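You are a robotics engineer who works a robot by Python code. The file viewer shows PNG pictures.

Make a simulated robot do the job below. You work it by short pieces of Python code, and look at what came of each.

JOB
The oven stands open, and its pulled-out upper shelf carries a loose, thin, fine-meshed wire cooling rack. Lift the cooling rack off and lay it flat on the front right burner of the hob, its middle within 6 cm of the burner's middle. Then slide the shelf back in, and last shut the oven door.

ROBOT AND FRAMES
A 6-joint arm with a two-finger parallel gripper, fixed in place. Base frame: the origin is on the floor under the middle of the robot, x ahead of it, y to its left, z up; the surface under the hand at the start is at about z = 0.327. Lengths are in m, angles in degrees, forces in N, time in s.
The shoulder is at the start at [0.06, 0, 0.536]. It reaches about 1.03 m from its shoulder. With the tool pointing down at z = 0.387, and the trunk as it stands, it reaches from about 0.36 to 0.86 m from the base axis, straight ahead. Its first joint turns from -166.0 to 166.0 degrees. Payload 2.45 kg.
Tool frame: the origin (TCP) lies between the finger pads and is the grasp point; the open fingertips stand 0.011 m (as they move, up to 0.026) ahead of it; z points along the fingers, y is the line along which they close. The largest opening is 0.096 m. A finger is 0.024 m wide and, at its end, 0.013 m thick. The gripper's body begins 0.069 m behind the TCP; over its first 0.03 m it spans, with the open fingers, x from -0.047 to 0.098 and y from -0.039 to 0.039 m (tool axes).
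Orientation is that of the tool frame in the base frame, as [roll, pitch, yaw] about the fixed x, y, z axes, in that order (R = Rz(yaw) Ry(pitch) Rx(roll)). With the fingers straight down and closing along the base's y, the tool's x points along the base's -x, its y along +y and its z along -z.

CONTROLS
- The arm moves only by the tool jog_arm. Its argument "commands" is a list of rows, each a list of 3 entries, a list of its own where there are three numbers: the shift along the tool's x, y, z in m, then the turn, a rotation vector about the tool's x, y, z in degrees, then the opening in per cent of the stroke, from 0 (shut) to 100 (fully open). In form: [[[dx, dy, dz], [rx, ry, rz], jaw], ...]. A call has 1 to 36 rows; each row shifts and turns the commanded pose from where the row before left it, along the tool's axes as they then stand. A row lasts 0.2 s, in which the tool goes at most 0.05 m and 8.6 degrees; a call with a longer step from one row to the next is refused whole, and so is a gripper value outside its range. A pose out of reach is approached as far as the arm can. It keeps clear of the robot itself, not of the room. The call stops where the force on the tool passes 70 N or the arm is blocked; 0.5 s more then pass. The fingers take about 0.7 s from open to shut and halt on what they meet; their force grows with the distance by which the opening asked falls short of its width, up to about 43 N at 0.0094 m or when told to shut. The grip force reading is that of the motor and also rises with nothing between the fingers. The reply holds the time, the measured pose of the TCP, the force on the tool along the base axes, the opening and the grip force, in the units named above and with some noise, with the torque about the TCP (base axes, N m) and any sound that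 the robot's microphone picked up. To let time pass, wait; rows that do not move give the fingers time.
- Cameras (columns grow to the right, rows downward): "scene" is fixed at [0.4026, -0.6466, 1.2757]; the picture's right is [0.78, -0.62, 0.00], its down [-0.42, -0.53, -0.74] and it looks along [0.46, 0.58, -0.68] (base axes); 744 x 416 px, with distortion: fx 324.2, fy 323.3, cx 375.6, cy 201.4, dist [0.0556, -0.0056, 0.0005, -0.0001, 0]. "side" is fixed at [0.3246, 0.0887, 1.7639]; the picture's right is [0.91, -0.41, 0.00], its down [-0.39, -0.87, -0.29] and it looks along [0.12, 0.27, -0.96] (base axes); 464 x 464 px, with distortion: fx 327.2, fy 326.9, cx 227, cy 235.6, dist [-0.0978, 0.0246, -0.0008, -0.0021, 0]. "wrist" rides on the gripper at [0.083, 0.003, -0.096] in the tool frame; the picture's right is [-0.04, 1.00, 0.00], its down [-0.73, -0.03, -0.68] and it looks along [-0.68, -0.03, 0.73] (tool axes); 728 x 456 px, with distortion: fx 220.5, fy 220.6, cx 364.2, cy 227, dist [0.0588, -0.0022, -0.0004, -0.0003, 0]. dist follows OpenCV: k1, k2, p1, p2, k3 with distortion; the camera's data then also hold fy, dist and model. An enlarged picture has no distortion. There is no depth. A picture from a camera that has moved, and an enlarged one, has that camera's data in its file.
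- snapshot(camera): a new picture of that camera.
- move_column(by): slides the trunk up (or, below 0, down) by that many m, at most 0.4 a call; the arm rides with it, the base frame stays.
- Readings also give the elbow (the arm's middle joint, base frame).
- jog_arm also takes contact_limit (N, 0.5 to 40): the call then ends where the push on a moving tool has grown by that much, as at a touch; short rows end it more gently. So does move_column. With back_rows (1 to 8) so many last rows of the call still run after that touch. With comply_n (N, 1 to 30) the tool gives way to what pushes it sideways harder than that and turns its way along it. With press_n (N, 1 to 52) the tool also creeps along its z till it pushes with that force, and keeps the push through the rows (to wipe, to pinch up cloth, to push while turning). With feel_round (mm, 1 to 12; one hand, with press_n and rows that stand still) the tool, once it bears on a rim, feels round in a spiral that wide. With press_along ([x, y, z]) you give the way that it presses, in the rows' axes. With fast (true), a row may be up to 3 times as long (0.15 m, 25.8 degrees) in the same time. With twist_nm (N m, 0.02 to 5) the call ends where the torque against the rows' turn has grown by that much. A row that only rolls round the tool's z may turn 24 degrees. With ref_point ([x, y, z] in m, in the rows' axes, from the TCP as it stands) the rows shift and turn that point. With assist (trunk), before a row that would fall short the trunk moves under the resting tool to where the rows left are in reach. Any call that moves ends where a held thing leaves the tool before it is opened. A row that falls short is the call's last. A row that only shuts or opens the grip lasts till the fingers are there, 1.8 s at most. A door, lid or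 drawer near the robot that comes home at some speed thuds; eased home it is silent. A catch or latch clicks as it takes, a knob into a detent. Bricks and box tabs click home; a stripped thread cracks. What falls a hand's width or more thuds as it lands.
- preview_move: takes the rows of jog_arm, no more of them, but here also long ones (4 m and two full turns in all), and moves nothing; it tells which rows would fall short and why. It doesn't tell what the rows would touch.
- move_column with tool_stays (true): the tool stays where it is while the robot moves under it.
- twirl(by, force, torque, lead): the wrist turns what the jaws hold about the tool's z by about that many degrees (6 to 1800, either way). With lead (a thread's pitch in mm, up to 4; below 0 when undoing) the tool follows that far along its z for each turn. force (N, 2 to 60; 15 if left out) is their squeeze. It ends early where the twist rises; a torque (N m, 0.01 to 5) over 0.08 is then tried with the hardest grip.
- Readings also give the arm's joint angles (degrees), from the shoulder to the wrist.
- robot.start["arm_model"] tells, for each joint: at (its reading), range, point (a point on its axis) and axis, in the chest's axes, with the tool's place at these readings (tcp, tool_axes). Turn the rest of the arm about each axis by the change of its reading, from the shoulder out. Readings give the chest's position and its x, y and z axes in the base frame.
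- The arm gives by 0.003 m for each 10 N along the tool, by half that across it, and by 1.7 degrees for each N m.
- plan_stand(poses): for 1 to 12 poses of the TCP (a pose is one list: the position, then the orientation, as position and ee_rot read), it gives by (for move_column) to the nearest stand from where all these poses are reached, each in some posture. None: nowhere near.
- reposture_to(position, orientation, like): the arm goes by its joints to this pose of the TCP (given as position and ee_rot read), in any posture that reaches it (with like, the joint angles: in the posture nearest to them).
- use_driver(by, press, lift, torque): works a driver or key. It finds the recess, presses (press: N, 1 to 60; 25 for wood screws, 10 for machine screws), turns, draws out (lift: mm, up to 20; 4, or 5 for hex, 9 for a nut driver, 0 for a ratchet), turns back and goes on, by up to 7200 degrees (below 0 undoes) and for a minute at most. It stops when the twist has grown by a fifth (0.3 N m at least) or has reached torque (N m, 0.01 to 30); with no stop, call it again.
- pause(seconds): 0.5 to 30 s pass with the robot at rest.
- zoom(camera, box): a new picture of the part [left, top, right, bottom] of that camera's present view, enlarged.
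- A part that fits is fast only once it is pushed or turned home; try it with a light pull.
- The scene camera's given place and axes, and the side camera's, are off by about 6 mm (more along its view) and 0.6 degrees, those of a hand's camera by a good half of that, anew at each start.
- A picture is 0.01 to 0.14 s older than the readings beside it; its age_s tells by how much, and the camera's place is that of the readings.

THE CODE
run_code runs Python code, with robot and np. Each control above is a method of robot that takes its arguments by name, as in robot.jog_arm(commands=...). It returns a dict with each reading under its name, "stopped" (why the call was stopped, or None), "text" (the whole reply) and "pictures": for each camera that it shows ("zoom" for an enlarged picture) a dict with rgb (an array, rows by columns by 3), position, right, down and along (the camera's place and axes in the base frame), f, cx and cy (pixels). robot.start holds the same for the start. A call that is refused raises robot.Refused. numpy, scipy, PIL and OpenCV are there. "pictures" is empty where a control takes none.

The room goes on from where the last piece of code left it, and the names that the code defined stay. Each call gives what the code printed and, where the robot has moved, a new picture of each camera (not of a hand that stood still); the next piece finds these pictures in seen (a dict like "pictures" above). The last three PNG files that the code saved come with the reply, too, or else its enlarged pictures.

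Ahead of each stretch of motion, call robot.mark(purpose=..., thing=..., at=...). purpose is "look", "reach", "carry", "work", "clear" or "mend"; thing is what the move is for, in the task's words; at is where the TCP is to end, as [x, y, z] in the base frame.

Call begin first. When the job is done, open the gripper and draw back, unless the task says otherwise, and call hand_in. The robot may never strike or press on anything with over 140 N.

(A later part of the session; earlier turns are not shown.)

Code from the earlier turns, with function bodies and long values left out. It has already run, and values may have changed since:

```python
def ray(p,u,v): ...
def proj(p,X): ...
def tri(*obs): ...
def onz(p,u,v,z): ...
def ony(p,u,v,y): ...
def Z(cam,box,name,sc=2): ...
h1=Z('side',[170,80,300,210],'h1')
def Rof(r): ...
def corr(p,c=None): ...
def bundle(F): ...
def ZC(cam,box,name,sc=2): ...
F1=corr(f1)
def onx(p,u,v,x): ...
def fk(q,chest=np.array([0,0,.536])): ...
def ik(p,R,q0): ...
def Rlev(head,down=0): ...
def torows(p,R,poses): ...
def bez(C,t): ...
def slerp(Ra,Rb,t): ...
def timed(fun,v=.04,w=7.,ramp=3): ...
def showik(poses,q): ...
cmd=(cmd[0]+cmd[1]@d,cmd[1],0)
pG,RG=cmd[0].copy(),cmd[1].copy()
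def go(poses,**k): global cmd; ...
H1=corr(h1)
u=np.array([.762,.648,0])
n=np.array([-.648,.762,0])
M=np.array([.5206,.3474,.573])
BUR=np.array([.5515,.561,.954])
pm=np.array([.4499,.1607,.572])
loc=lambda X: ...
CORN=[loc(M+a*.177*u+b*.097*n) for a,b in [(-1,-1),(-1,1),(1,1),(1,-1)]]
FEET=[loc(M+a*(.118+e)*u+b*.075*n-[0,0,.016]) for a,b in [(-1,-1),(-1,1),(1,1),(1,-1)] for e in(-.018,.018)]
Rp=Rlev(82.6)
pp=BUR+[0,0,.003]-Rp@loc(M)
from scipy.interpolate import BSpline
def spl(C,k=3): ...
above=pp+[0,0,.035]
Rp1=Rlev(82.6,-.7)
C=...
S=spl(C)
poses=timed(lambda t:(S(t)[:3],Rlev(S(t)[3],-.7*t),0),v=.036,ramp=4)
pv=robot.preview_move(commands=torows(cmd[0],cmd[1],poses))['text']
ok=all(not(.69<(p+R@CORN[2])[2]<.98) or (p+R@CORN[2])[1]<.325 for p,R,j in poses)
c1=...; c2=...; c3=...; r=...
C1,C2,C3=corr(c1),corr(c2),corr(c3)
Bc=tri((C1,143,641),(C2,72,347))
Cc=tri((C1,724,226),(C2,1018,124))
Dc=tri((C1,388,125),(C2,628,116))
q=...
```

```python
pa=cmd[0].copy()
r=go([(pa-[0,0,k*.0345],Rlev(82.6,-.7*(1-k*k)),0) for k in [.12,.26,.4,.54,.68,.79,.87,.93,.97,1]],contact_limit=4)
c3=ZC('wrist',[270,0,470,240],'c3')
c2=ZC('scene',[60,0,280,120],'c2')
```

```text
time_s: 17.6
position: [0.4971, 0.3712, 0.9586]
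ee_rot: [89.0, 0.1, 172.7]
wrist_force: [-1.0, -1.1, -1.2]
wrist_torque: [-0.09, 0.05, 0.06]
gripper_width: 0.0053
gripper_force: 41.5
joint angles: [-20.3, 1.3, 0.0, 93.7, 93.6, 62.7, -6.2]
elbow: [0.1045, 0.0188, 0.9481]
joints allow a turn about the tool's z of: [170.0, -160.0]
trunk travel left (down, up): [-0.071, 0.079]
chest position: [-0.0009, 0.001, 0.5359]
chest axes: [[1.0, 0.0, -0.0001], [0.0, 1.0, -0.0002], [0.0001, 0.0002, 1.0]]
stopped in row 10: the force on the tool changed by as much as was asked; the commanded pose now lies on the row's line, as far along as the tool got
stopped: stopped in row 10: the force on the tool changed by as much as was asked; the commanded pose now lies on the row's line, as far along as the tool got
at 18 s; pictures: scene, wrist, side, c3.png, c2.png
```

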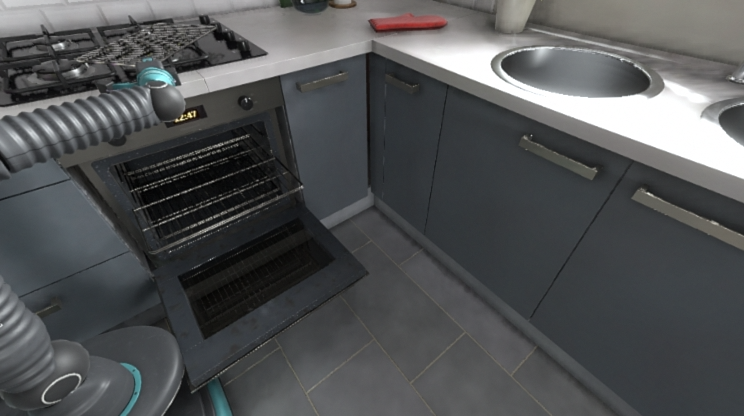

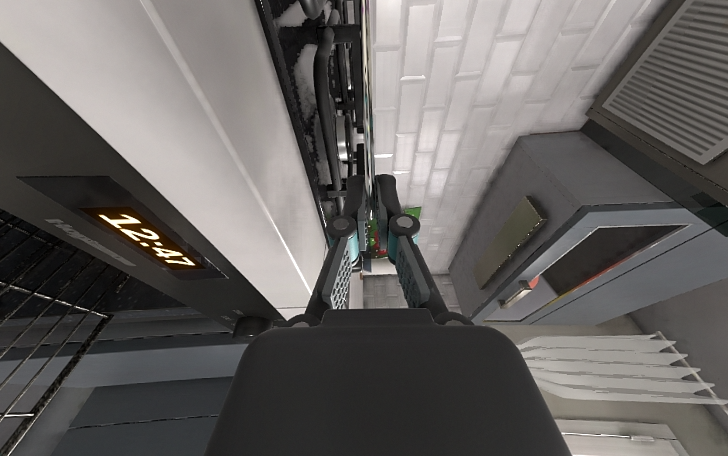

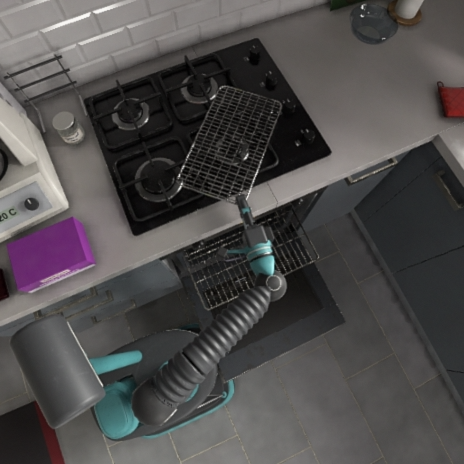

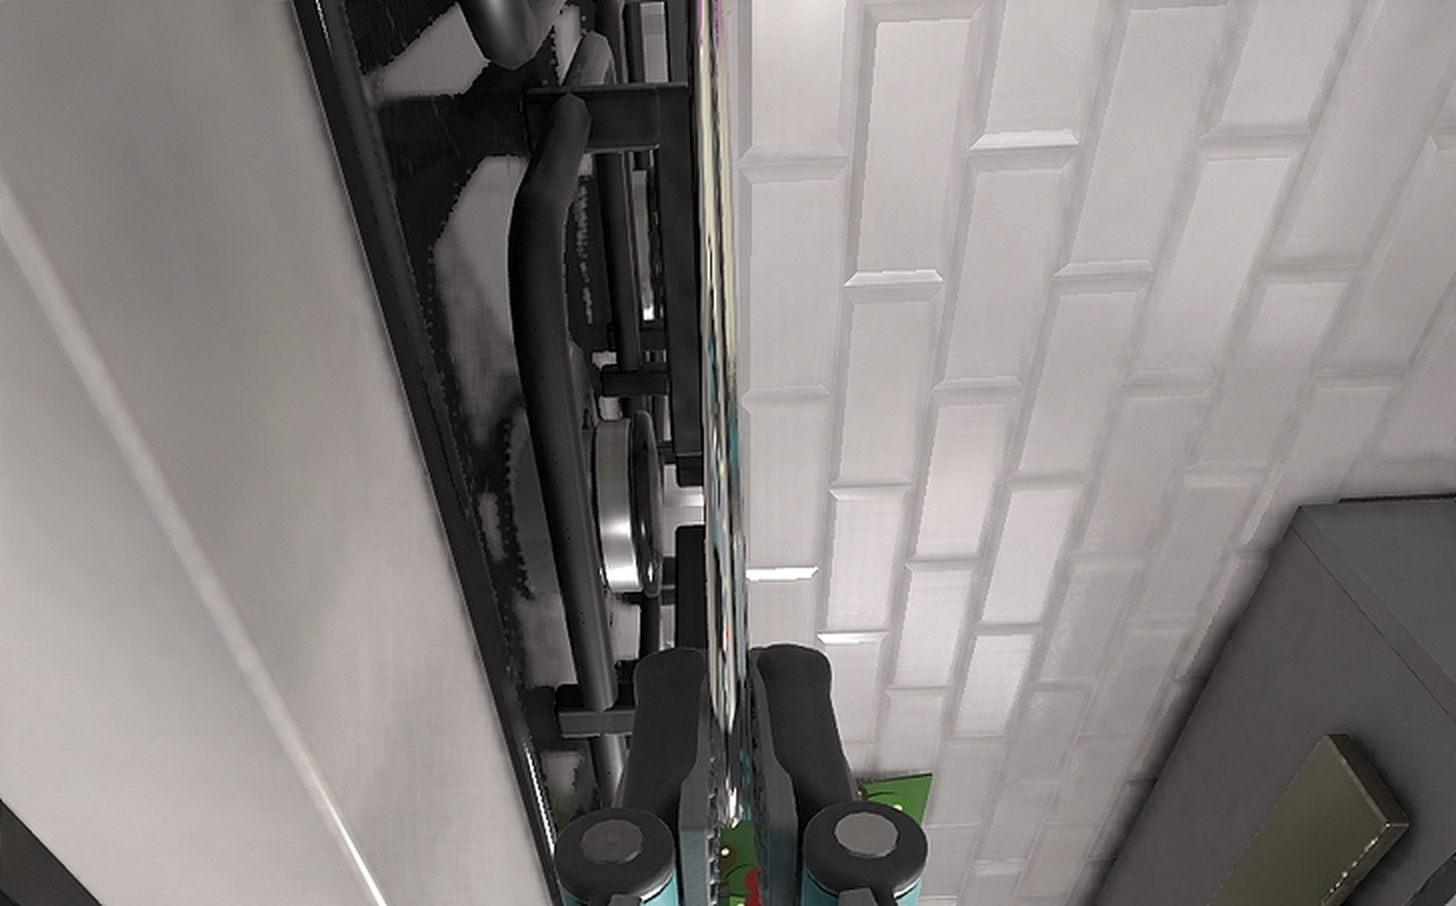

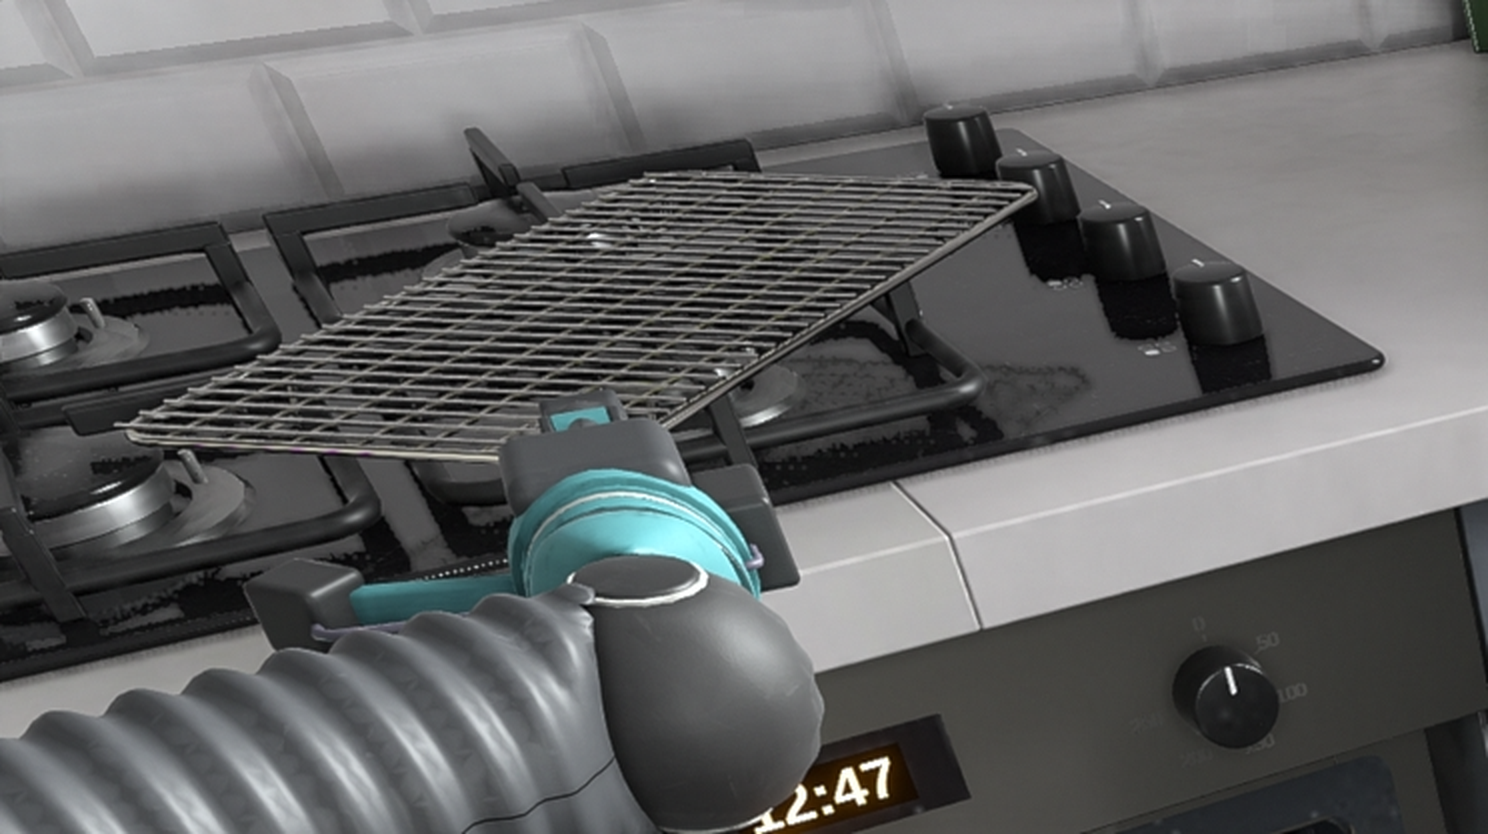

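```python
cmd=(np.array([.4962,.3695,.9583]),Rlev(82.6,-.05),0)
pa,Ra=cmd[0].copy(),cmd[1].copy()
pb=pa-.06*Ra[:,2]
robot.mark(purpose='clear',thing='cooling rack',at=pb.tolist())
r=go([(pa,Ra,28)]+[(pa+(pb-pa)*k,Ra,28) for k in [.12,.36,.68,1]])
if not r['stopped'] and r['gripper_width']>.02:
    ps=np.array([.52,.152,.551])
    robot.mark(purpose='reach',thing='upper shelf',at=ps.tolist())
    S=spl([pb,[.485,.19,.955],[.505,.13,.80],[.518,.12,.62],[.52,.128,.555],ps])
    poses=timed(lambda t:(S(t),slerp(Ra,Rlev(90),t),max(0,28*(1-2.5*t))),v=.045)
    pv=robot.preview_move(commands=torows(cmd[0],cmd[1],poses))['text'];print(pv)
    if 'every row is in reach' in pv: r=go(poses)
c1=ZC('side',[150,60,320,230],'c1')
b1=ZC('wrist',[290,110,440,230],'b1')
```

```text
time_s: 19.5
position: [0.4879, 0.3111, 0.9605]
ee_rot: [89.9, 0.2, 172.8]
wrist_force: [-0.3, -0.3, 0.1]
wrist_torque: [-0.01, 0.0, -0.05]
gripper_width: 0.0269
gripper_force: 0.1
joint angles: [-12.9, -2.1, 0.0, 97.1, 92.0, 70.0, -5.6]
elbow: [0.0845, 0.0029, 0.9523]
joints allow a turn about the tool's z of: [170.0, -160.0]
trunk travel left (down, up): [-0.071, 0.079]
chest position: [-0.0009, 0.001, 0.5359]
chest axes: [[1.0, 0.0, 0.0], [0.0, 1.0, -0.0001], [0.0, 0.0001, 1.0]]
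stopped: None
every row is in reach
time_s: 23.1
position: [0.5193, 0.1534, 0.5531]
ee_rot: [90.1, 0.0, 179.9]
wrist_force: [0.6, 0.3, 0.7]
wrist_torque: [0.0, -0.01, 0.0]
gripper_width: 0.0
gripper_force: 32.0
joint angles: [8.5, 30.8, 0.0, 120.9, 82.6, 94.0, -61.9]
elbow: [0.3044, -0.0363, 0.8683]
joints allow a turn about the tool's z of: [230.0, -110.0]
trunk travel left (down, up): [-0.071, 0.079]
chest position: [-0.0008, 0.0009, 0.5359]
chest axes: [[1.0, 0.0, -0.0001], [0.0, 1.0, -0.0001], [0.0001, 0.0001, 1.0]]
stopped: None
at 23 s; pictures: scene, wrist, side, c1.png, b1.png
```

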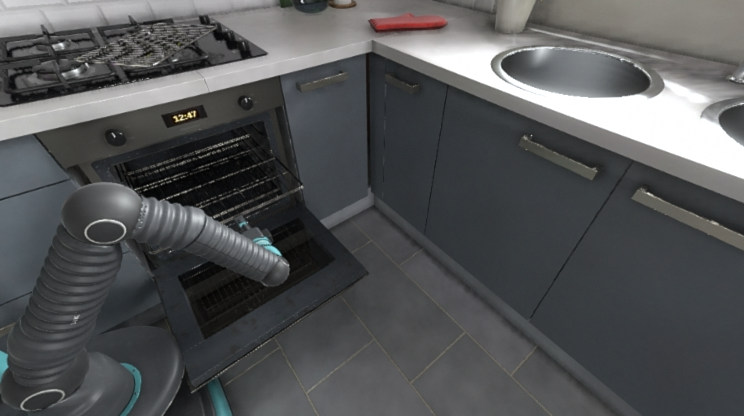

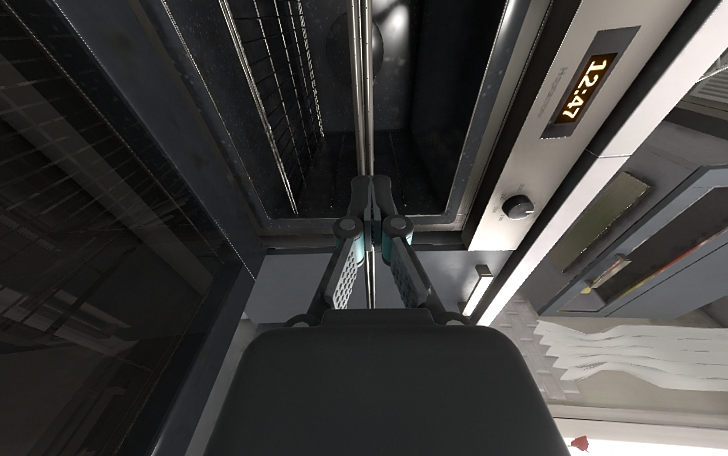

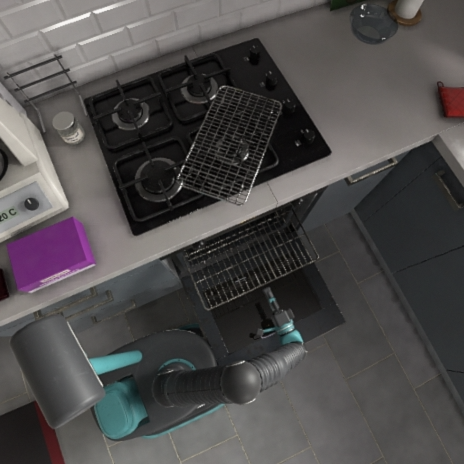

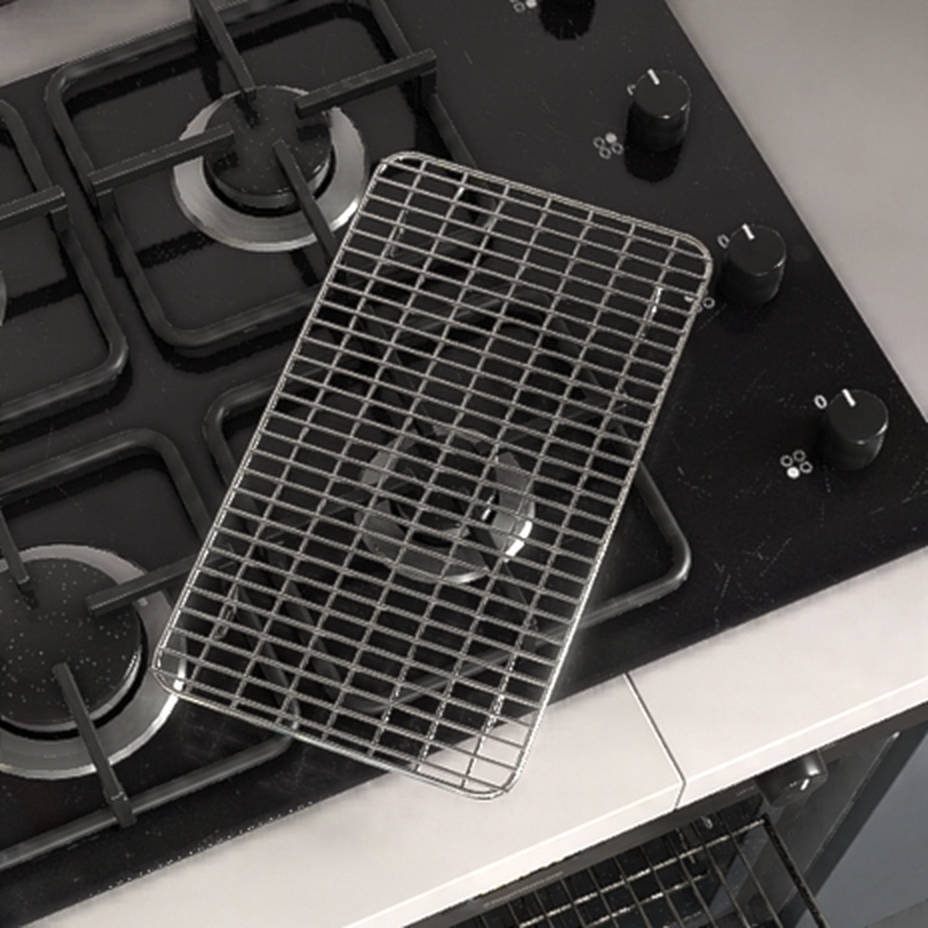

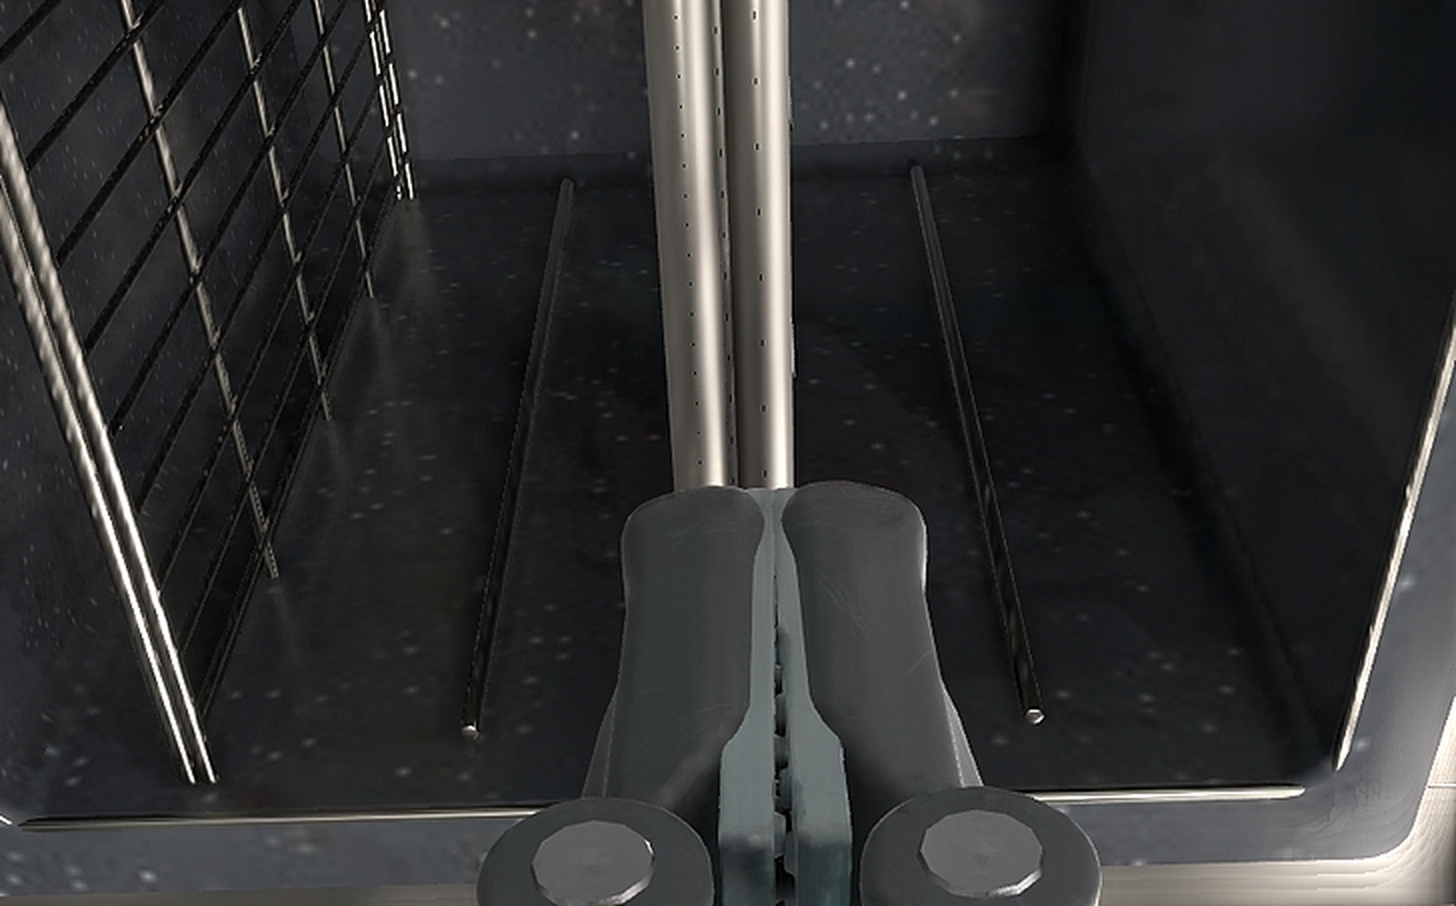

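```python
B1=corr(b1);print('lower shelf front',onx(B1,203,781,.745),onx(B1,203,781,.74))
robot.mark(purpose='work',thing='upper shelf',at=[.52,.41,.549])
R9=Rlev(90)
r=go([(np.array([.52,y,z]),R9,0) for y,z in [(.157,.550),(.162,.549),(.167,.549),(.172,.549),(.178,.549),(.186,.549)]])
if not r['stopped'] and np.linalg.norm(r['wrist_force'])<22:
    pa=cmd[0].copy();pb=np.array([.52,.385,.549])
    r=go(timed(lambda t:(pa+(pb-pa)*t,R9,0),v=.018,ramp=3))
    if not r['stopped'] and np.linalg.norm(r['wrist_force'])<22:
        r=go([(np.array([.52,.385+.003*k,.549]),R9,0) for k in range(1,14)],contact_limit=10)
b1=ZC('wrist',[200,60,520,330],'b1')
b3=ZC('scene',[110,110,320,260],'b3')
```

```text
lower shelf front [0.745  0.4349 0.3896] [0.74   0.4287 0.3922]
time_s: 25.3
position: [0.5199, 0.1875, 0.5477]
ee_rot: [90.1, -0.1, 179.9]
wrist_force: [0.0, 0.3, -0.1]
wrist_torque: [-0.03, -0.01, 0.03]
gripper_width: 0.0
gripper_force: 31.9
joint angles: [4.3, 31.0, 0.0, 121.6, 86.3, 91.9, -62.6]
elbow: [0.3072, -0.0183, 0.8726]
joints allow a turn about the tool's z of: [230.0, -110.0]
trunk travel left (down, up): [-0.071, 0.079]
chest position: [-0.0008, 0.0009, 0.5359]
chest axes: [[1.0, 0.0001, -0.0001], [-0.0001, 1.0, -0.0001], [0.0001, 0.0001, 1.0]]
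stopped: None
time_s: 28.8
position: [0.5191, 0.3872, 0.5497]
ee_rot: [90.1, -0.1, 179.9]
wrist_force: [0.8, -0.9, 0.1]
wrist_torque: [-0.01, 0.01, 0.05]
gripper_width: 0.0
gripper_force: 36.8
joint angles: [-19.8, 33.1, 0.0, 116.8, 107.4, 80.1, -61.3]
elbow: [0.3061, 0.0902, 0.8623]
joints allow a turn about the tool's z of: [230.0, -110.0]
trunk travel left (down, up): [-0.071, 0.079]
chest position: [-0.0008, 0.001, 0.5359]
chest axes: [[1.0, 0.0, -0.0001], [0.0, 1.0, -0.0002], [0.0001, 0.0002, 1.0]]
stopped: None
time_s: 31.3
position: [0.5209, 0.4071, 0.5486]
ee_rot: [90.1, -0.1, -180.0]
wrist_force: [0.3, -3.2, 0.1]
wrist_torque: [0.03, 0.01, 0.01]
gripper_width: 0.0
gripper_force: 36.6
joint angles: [-22.0, 33.8, 0.0, 115.4, 109.1, 78.9, -61.0]
elbow: [0.305, 0.0989, 0.8597]
joints allow a turn about the tool's z of: [230.0, -110.0]
trunk travel left (down, up): [-0.071, 0.079]
chest position: [-0.0008, 0.0009, 0.5359]
chest axes: [[1.0, 0.0003, -0.0001], [-0.0003, 1.0, -0.0001], [0.0001, 0.0001, 1.0]]
stopped in row 10: the force on the tool changed by as much as was asked; the commanded pose now lies on the row's line, as far along as the tool got
stopped: stopped in row 10: the force on the tool changed by as much as was asked; the commanded pose now lies on the row's line, as far along as the tool got
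at 31 s; pictures: scene, wrist, side, b1.png, b3.png
```

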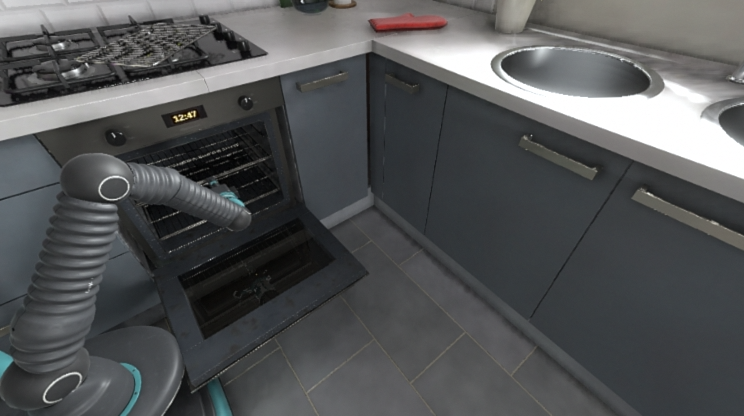

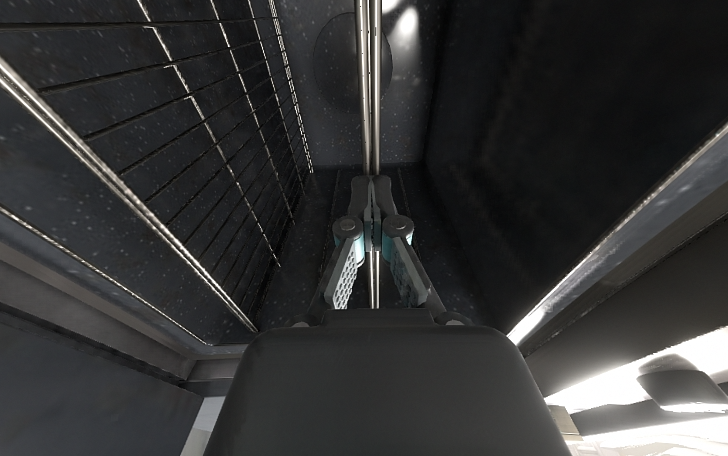

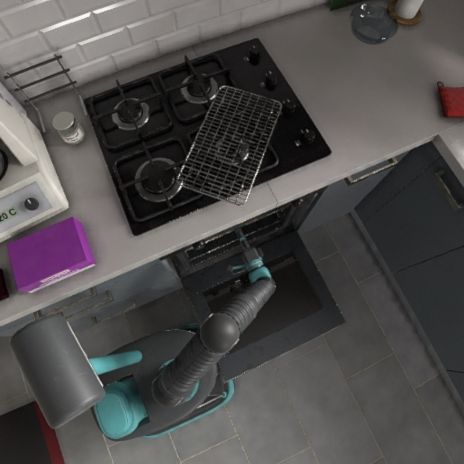

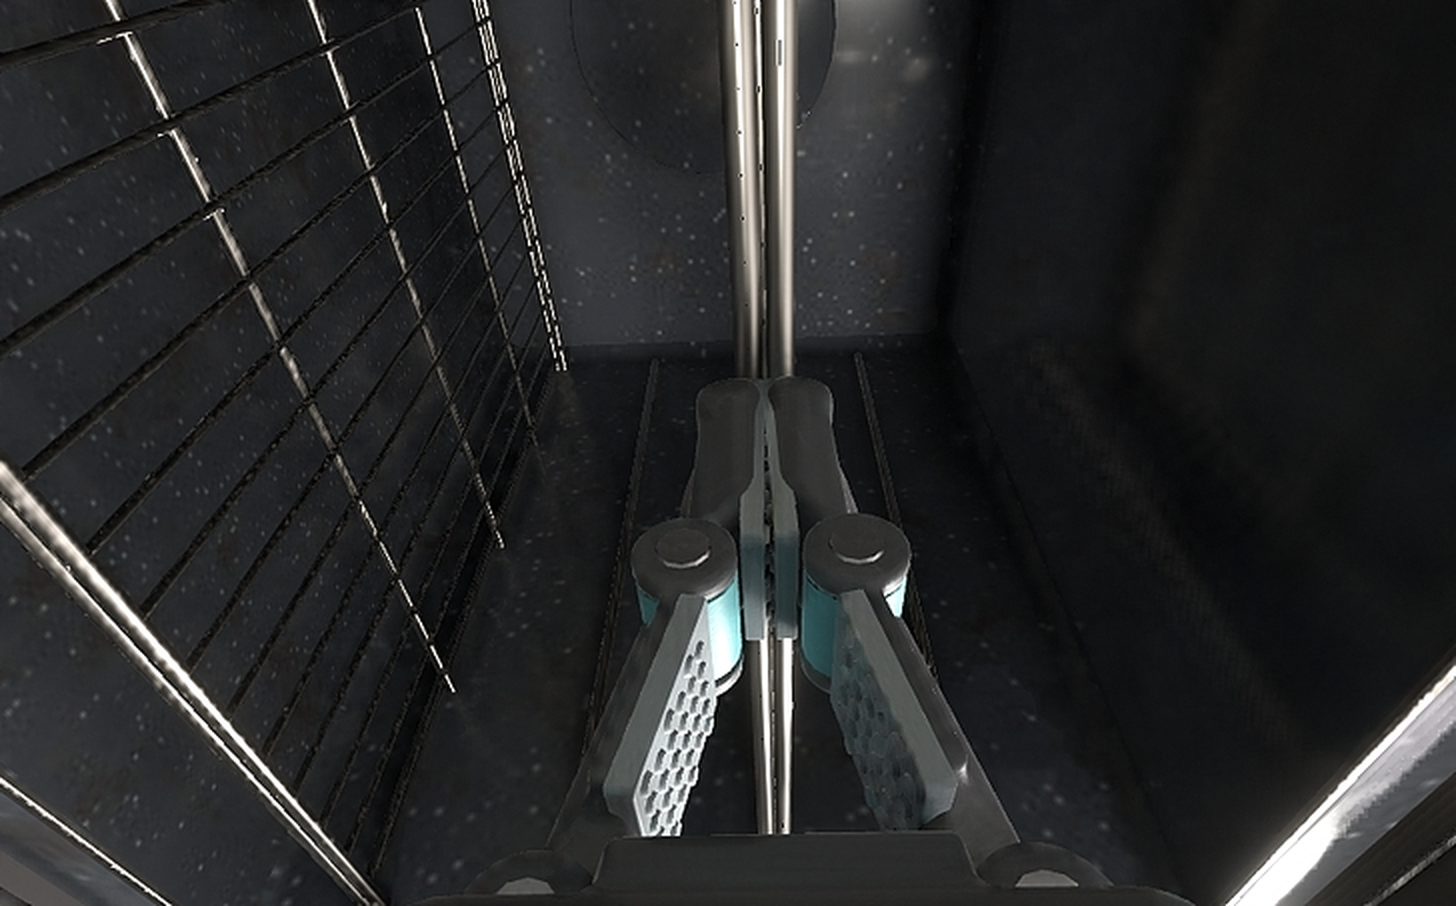

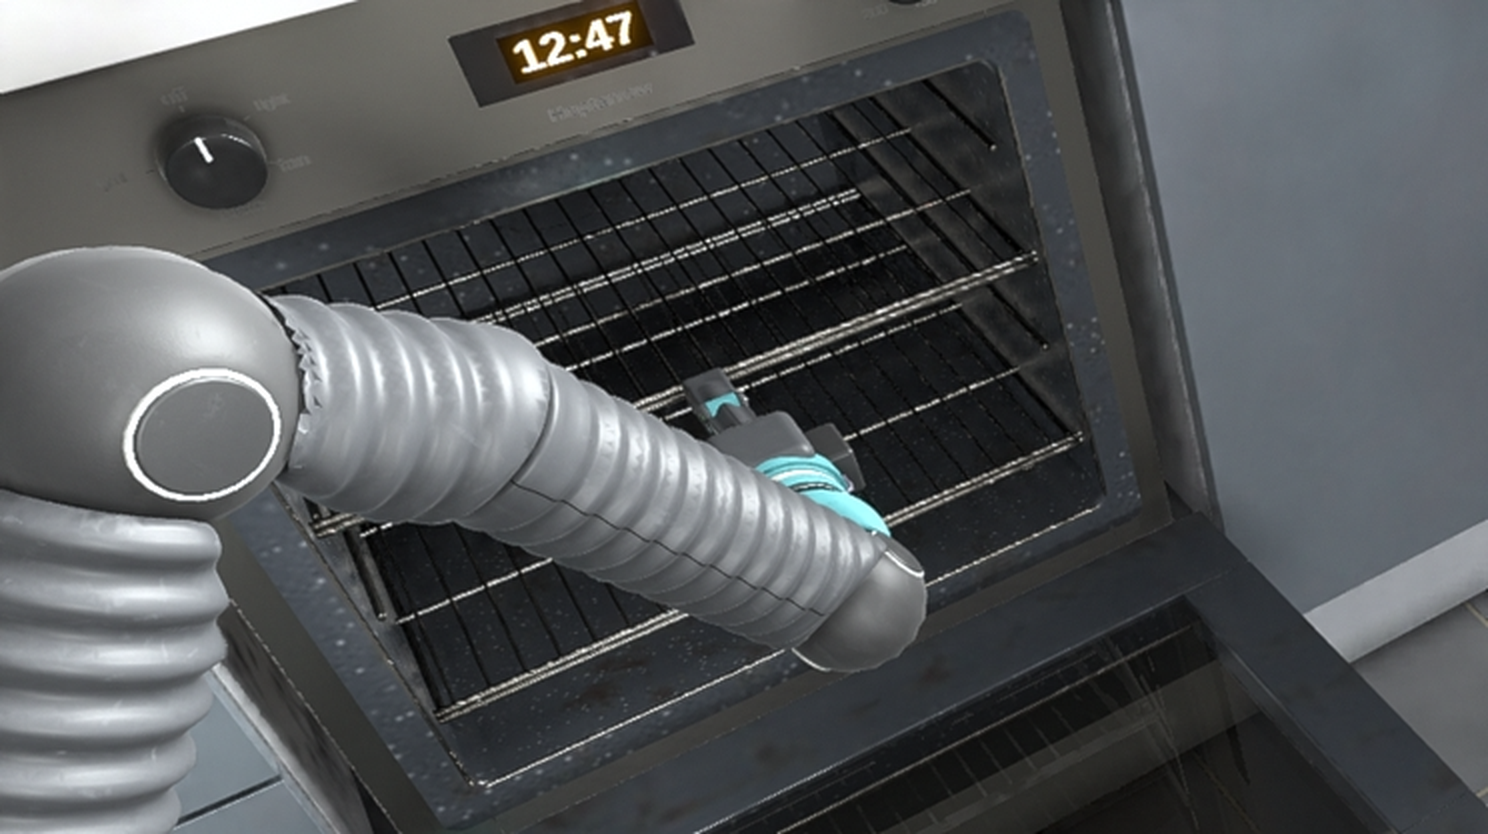

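```python
d1=ZC('scene',[315,255,385,305],'d1')
d2=ZC('scene',[170,345,250,400],'d2')
d3=ZC('scene',[270,185,330,230],'d3')
q0=np.array(r['joint angles'])
def doorpt(a,L,T,x=.52,yh=.385,zh=.30):
    a=np.radians(a) # a: lift from level
    return np.array([x,yh-L*np.cos(a)-T*np.sin(a),zh+L*np.sin(a)-T*np.cos(a)])
for dn in (0,15,30):
    print('down',dn);q=q0
    for p in [np.array([.52,.1,.5]),np.array([.52,-.15,.4]),np.array([.52,-.15,.26])]+[doorpt(a,.43,.05) for a in range(0,91,15)]:
        q,c=ik(p,Rlev(90,dn),q);print(p.round(3),q.round(0),fk(q)[2][3].round(2))
```

```text
down 0
[0.52 0.1  0.5 ] [ 15.  38.  -0. 119.  76.  96. -68.] [ 0.34 -0.07  0.84]
[ 0.52 -0.15  0.4 ] [ 39.  58.  -0.  94.  55. 107. -67.] [ 0.35 -0.24  0.72]
[ 0.52 -0.15  0.26] [ 39.  75.   0.  83.  53. 103. -73.] [ 0.38 -0.26  0.6 ]
[ 0.52  -0.045  0.25 ] [ 30.  73.  -0.  94.  60.  96. -79.] [ 0.41 -0.21  0.62]
[ 0.52  -0.043  0.363] [ 30.  59.   0. 104.  61.  99. -75.] [ 0.39 -0.19  0.72]
[ 0.52  -0.012  0.472] [ 27.  45.  -0. 111.  65. 101. -68.] [ 0.35 -0.15  0.8 ]
[0.52  0.046 0.569] [ 21.  31.  -0. 116.  72. 101. -59.] [ 0.29 -0.09  0.87]
[0.52  0.127 0.647] [ 12.  21.   0. 118.  81.  98. -49.] [ 0.24 -0.04  0.91]
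[0.52  0.225 0.702] [ -0.  15.  -0. 117.  90.  90. -42.] [0.21 0.   0.93]
[0.52  0.335 0.73 ] [-14.  14.   0. 112.  98.  79. -38.] [0.2  0.03 0.93]
down 15
[0.52 0.1  0.5 ] [ 14.  31.  -0. 119.  71.  84. -61.] [ 0.3  -0.06  0.87]
[ 0.52 -0.15  0.4 ] [ 38.  52.  -0.  97.  50.  95. -66.] [ 0.34 -0.22  0.76]
[ 0.52 -0.15  0.26] [ 38.  68.  -0.  89.  49.  90. -72.] [ 0.37 -0.25  0.66]
[ 0.52  -0.045  0.25 ] [ 29.  66.  -0. 100.  58.  82. -78.] [ 0.4  -0.19  0.67]
[ 0.52  -0.043  0.363] [ 29.  52.  -0. 107.  58.  86. -72.] [ 0.37 -0.17  0.76]
[ 0.52  -0.012  0.472] [ 26.  38.  -0. 112.  60.  89. -63.] [ 0.32 -0.13  0.84]
[0.52  0.046 0.569] [ 20.  25.  -0. 115.  65.  91. -53.] [ 0.26 -0.07  0.9 ]
[0.52  0.127 0.647] [ 11.  16.   0. 115.  72.  88. -42.] [ 0.21 -0.03  0.93]
[0.52  0.225 0.702] [ -1.  11.  -0. 113.  78.  81. -32.] [0.18 0.   0.94]
[0.52  0.335 0.73 ] [-15.  11.  -0. 108.  83.  70. -26.] [0.18 0.03 0.94]
down 30
[0.52 0.1  0.5 ] [ 11.  25.   0. 119.  63.  72. -53.] [ 0.27 -0.04  0.9 ]
[ 0.52 -0.15  0.4 ] [ 37.  45.   0. 100.  44.  83. -63.] [ 0.32 -0.19  0.8 ]
[ 0.52 -0.15  0.26] [ 37.  60.  -0.  96.  46.  76. -70.] [ 0.37 -0.23  0.71]
[ 0.52  -0.045  0.25 ] [ 27.  58.  -0. 106.  56.  68. -75.] [ 0.39 -0.17  0.72]
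[ 0.52  -0.043  0.363] [ 27.  44.   0. 111.  54.  73. -67.] [ 0.34 -0.15  0.81]
[ 0.52  -0.012  0.472] [ 24.  31.  -0. 114.  54.  78. -57.] [ 0.29 -0.1   0.87]
[0.52  0.046 0.569] [ 18.  20.  -0. 114.  57.  81. -46.] [ 0.23 -0.05  0.91]
[0.52  0.127 0.647] [  8.  11.   0. 112.  61.  80. -33.] [ 0.18 -0.02  0.94]
[0.52  0.225 0.702] [ -4.   8.  -0. 108.  64.  74. -21.] [0.16 0.01 0.94]
[0.52  0.335 0.73 ] [-17.  10.   0. 101.  66.  65. -11.] [0.16 0.03 0.94]
at 31 s; pictures: d1.png, d2.png, d3.png
```

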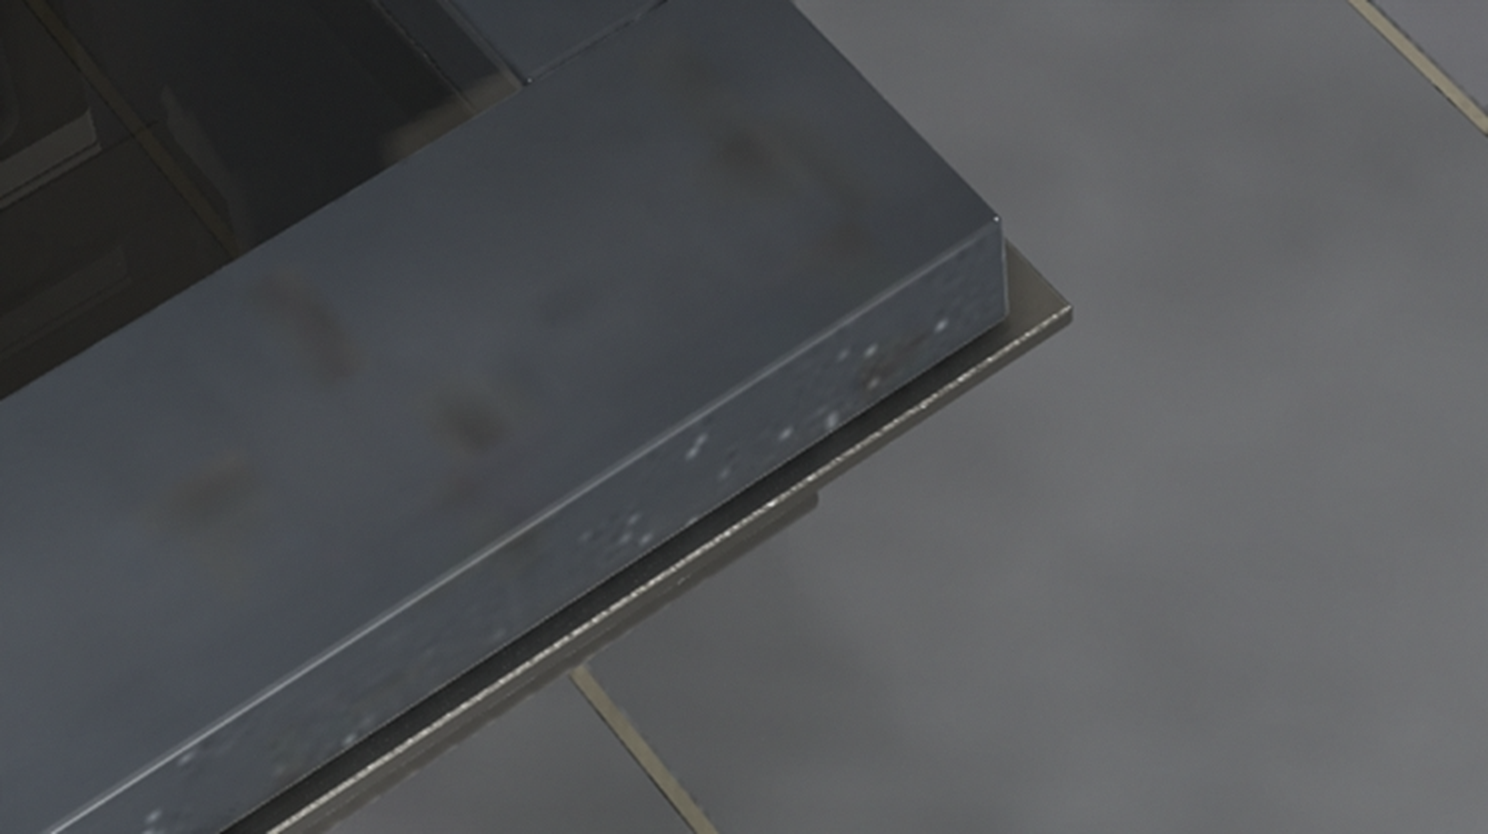

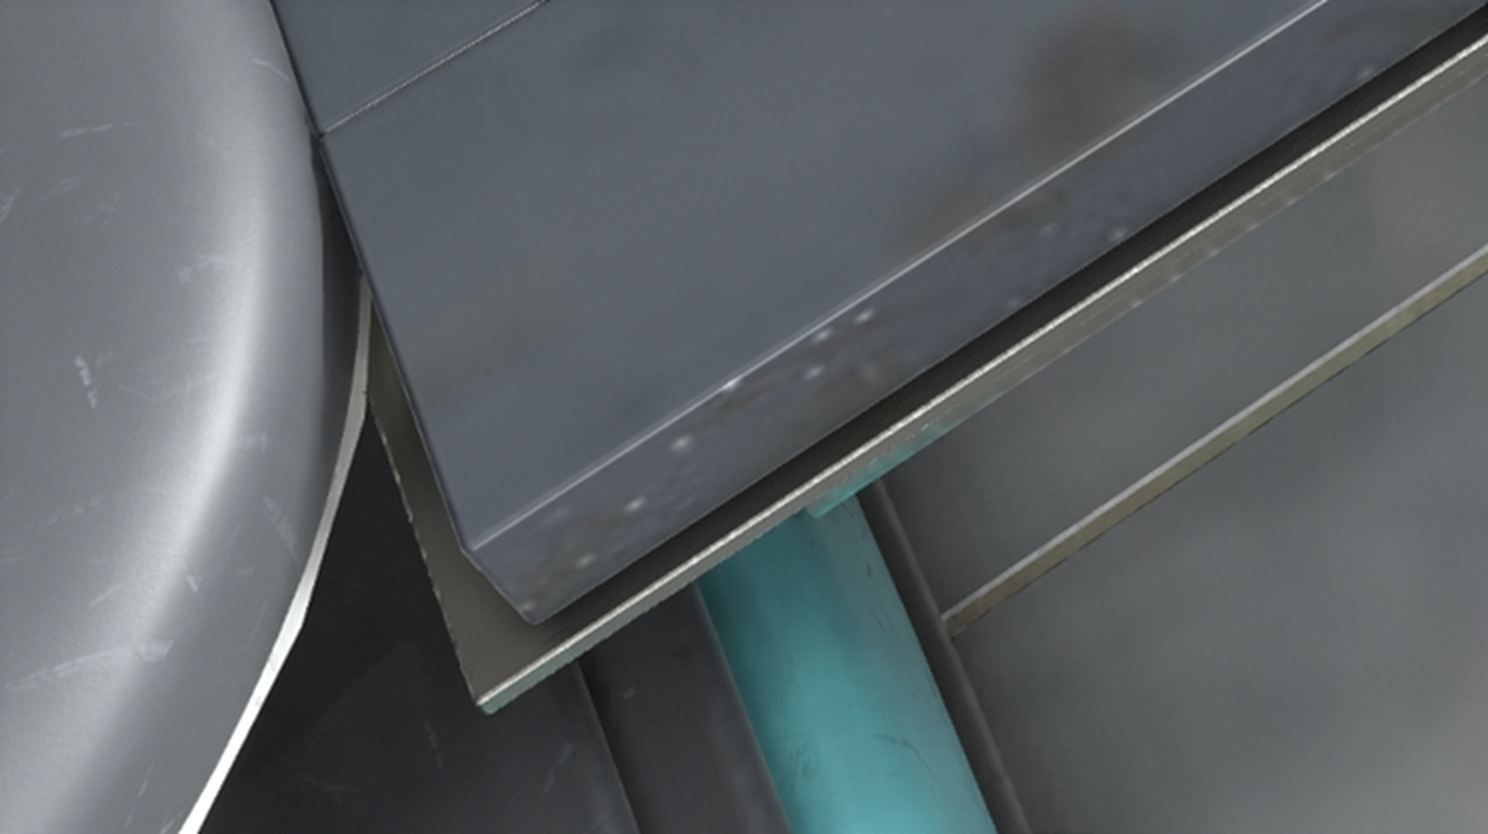

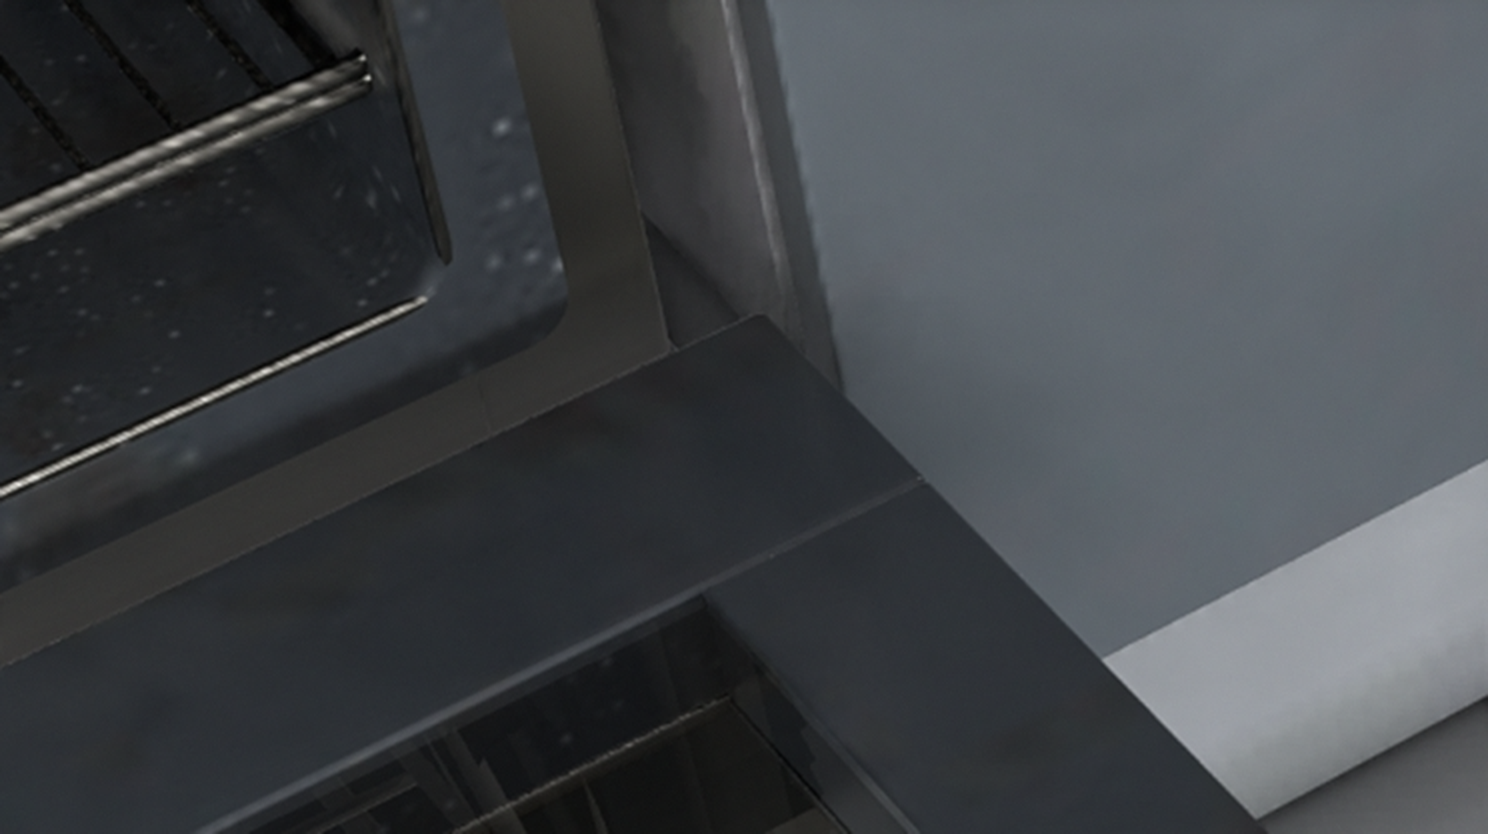

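```python
D1,D2,D3=corr(d1),corr(d2),corr(d3)
for z in (.24,.25,.26,.27): print('handle ends',onz(D1,819,500,z),onz(D2,818,517,z))
for z in (.29,.295,.30): print('panel',onz(D1,1073,320,z),onz(D2,488,714,z))
print('inner',onz(D1,998,218,.334),onz(D2,470,552,.334),onz(D3,762,314,.334))
pa=np.array([.52,.4075,.549]);cmd=(pa,R9,0)
ph=np.array([.52,-.135,.255])
S=spl([pa,[.52,.25,.549],[.52,0,.50],[.52,-.15,.42],[.52,-.17,.31],[.52,-.158,.258],ph])
poses=timed(lambda t:(S(t),R9,float(np.clip(80*(t-.3),0,38))),v=.047)
for p,R,j in poses: print(p.round(3),round(j))
print(robot.preview_move(commands=torows(cmd[0],cmd[1],poses))['text'])
```

```text
handle ends [ 0.7675 -0.0587  0.24  ] [ 0.2733 -0.06    0.24  ]
handle ends [ 0.764  -0.0643  0.25  ] [ 0.2746 -0.0655  0.25  ]
handle ends [ 0.7606 -0.0698  0.26  ] [ 0.2759 -0.0711  0.26  ]
handle ends [ 0.7571 -0.0754  0.27  ] [ 0.2773 -0.0766  0.27  ]
panel [ 0.8188 -0.0841  0.29  ] [ 0.2225 -0.0841  0.29  ]
panel [ 0.8167 -0.0869  0.295 ] [ 0.2234 -0.0869  0.295 ]
panel [ 0.8147 -0.0897  0.3   ] [ 0.2244 -0.0896  0.3   ]
inner [ 0.8037 -0.079   0.334 ] [ 0.2363 -0.0801  0.334 ] [0.7958 0.3615 0.334 ]
[0.52  0.396 0.549] 0
[0.52  0.373 0.549] 0
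[0.52  0.338 0.547] 0
[0.52  0.291 0.544] 0
[0.52  0.245 0.54 ] 0
[0.52  0.199 0.534] 0
[0.52  0.153 0.526] 0
[0.52  0.107 0.517] 0
[0.52  0.062 0.506] 0
[0.52  0.018 0.493] 0
[ 0.52  -0.026  0.478] 1
[ 0.52  -0.069  0.459] 6
[ 0.52  -0.108  0.434] 12
[ 0.52 -0.14  0.4 ] 19
[ 0.52  -0.159  0.358] 27
[ 0.52  -0.164  0.312] 37
[ 0.52  -0.159  0.277] 38
[ 0.52  -0.146  0.259] 38
[ 0.52  -0.135  0.255] 38
every row is in reach
at 31 s; pictures: scene, wrist, side
```

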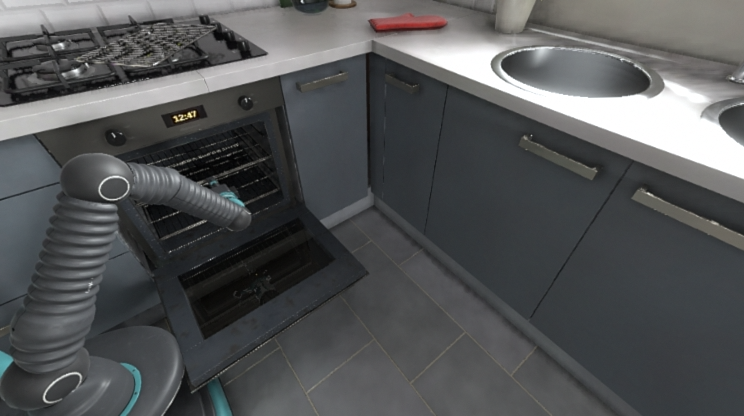

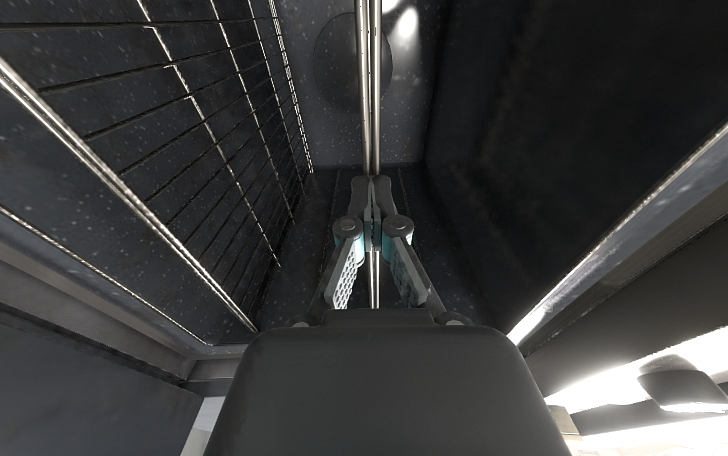

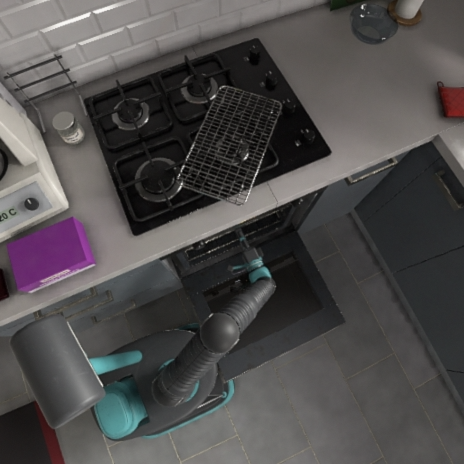

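```python
robot.mark(purpose='reach',thing='oven door handle',at=[.52,-.06,.255])
r=go(poses)
e1=ZC('wrist',[270,60,490,300],'e1')
```

```text
time_s: 35.5
position: [0.5199, -0.1351, 0.2564]
ee_rot: [89.9, 0.0, -179.9]
wrist_force: [-0.6, 0.1, 0.4]
wrist_torque: [0.0, -0.03, 0.0]
gripper_width: 0.0348
gripper_force: 0.1
joint angles: [37.8, 75.2, 0.0, 84.6, 53.8, 102.2, -73.8]
elbow: [0.3836, -0.249, 0.6032]
joints allow a turn about the tool's z of: [240.0, -90.0]
trunk travel left (down, up): [-0.071, 0.079]
chest position: [-0.0009, 0.0008, 0.5359]
chest axes: [[1.0, 0.0, -0.0001], [0.0, 1.0, 0.0001], [0.0001, -0.0001, 1.0]]
stopped: None
at 36 s; pictures: scene, wrist, side, e1.png
```

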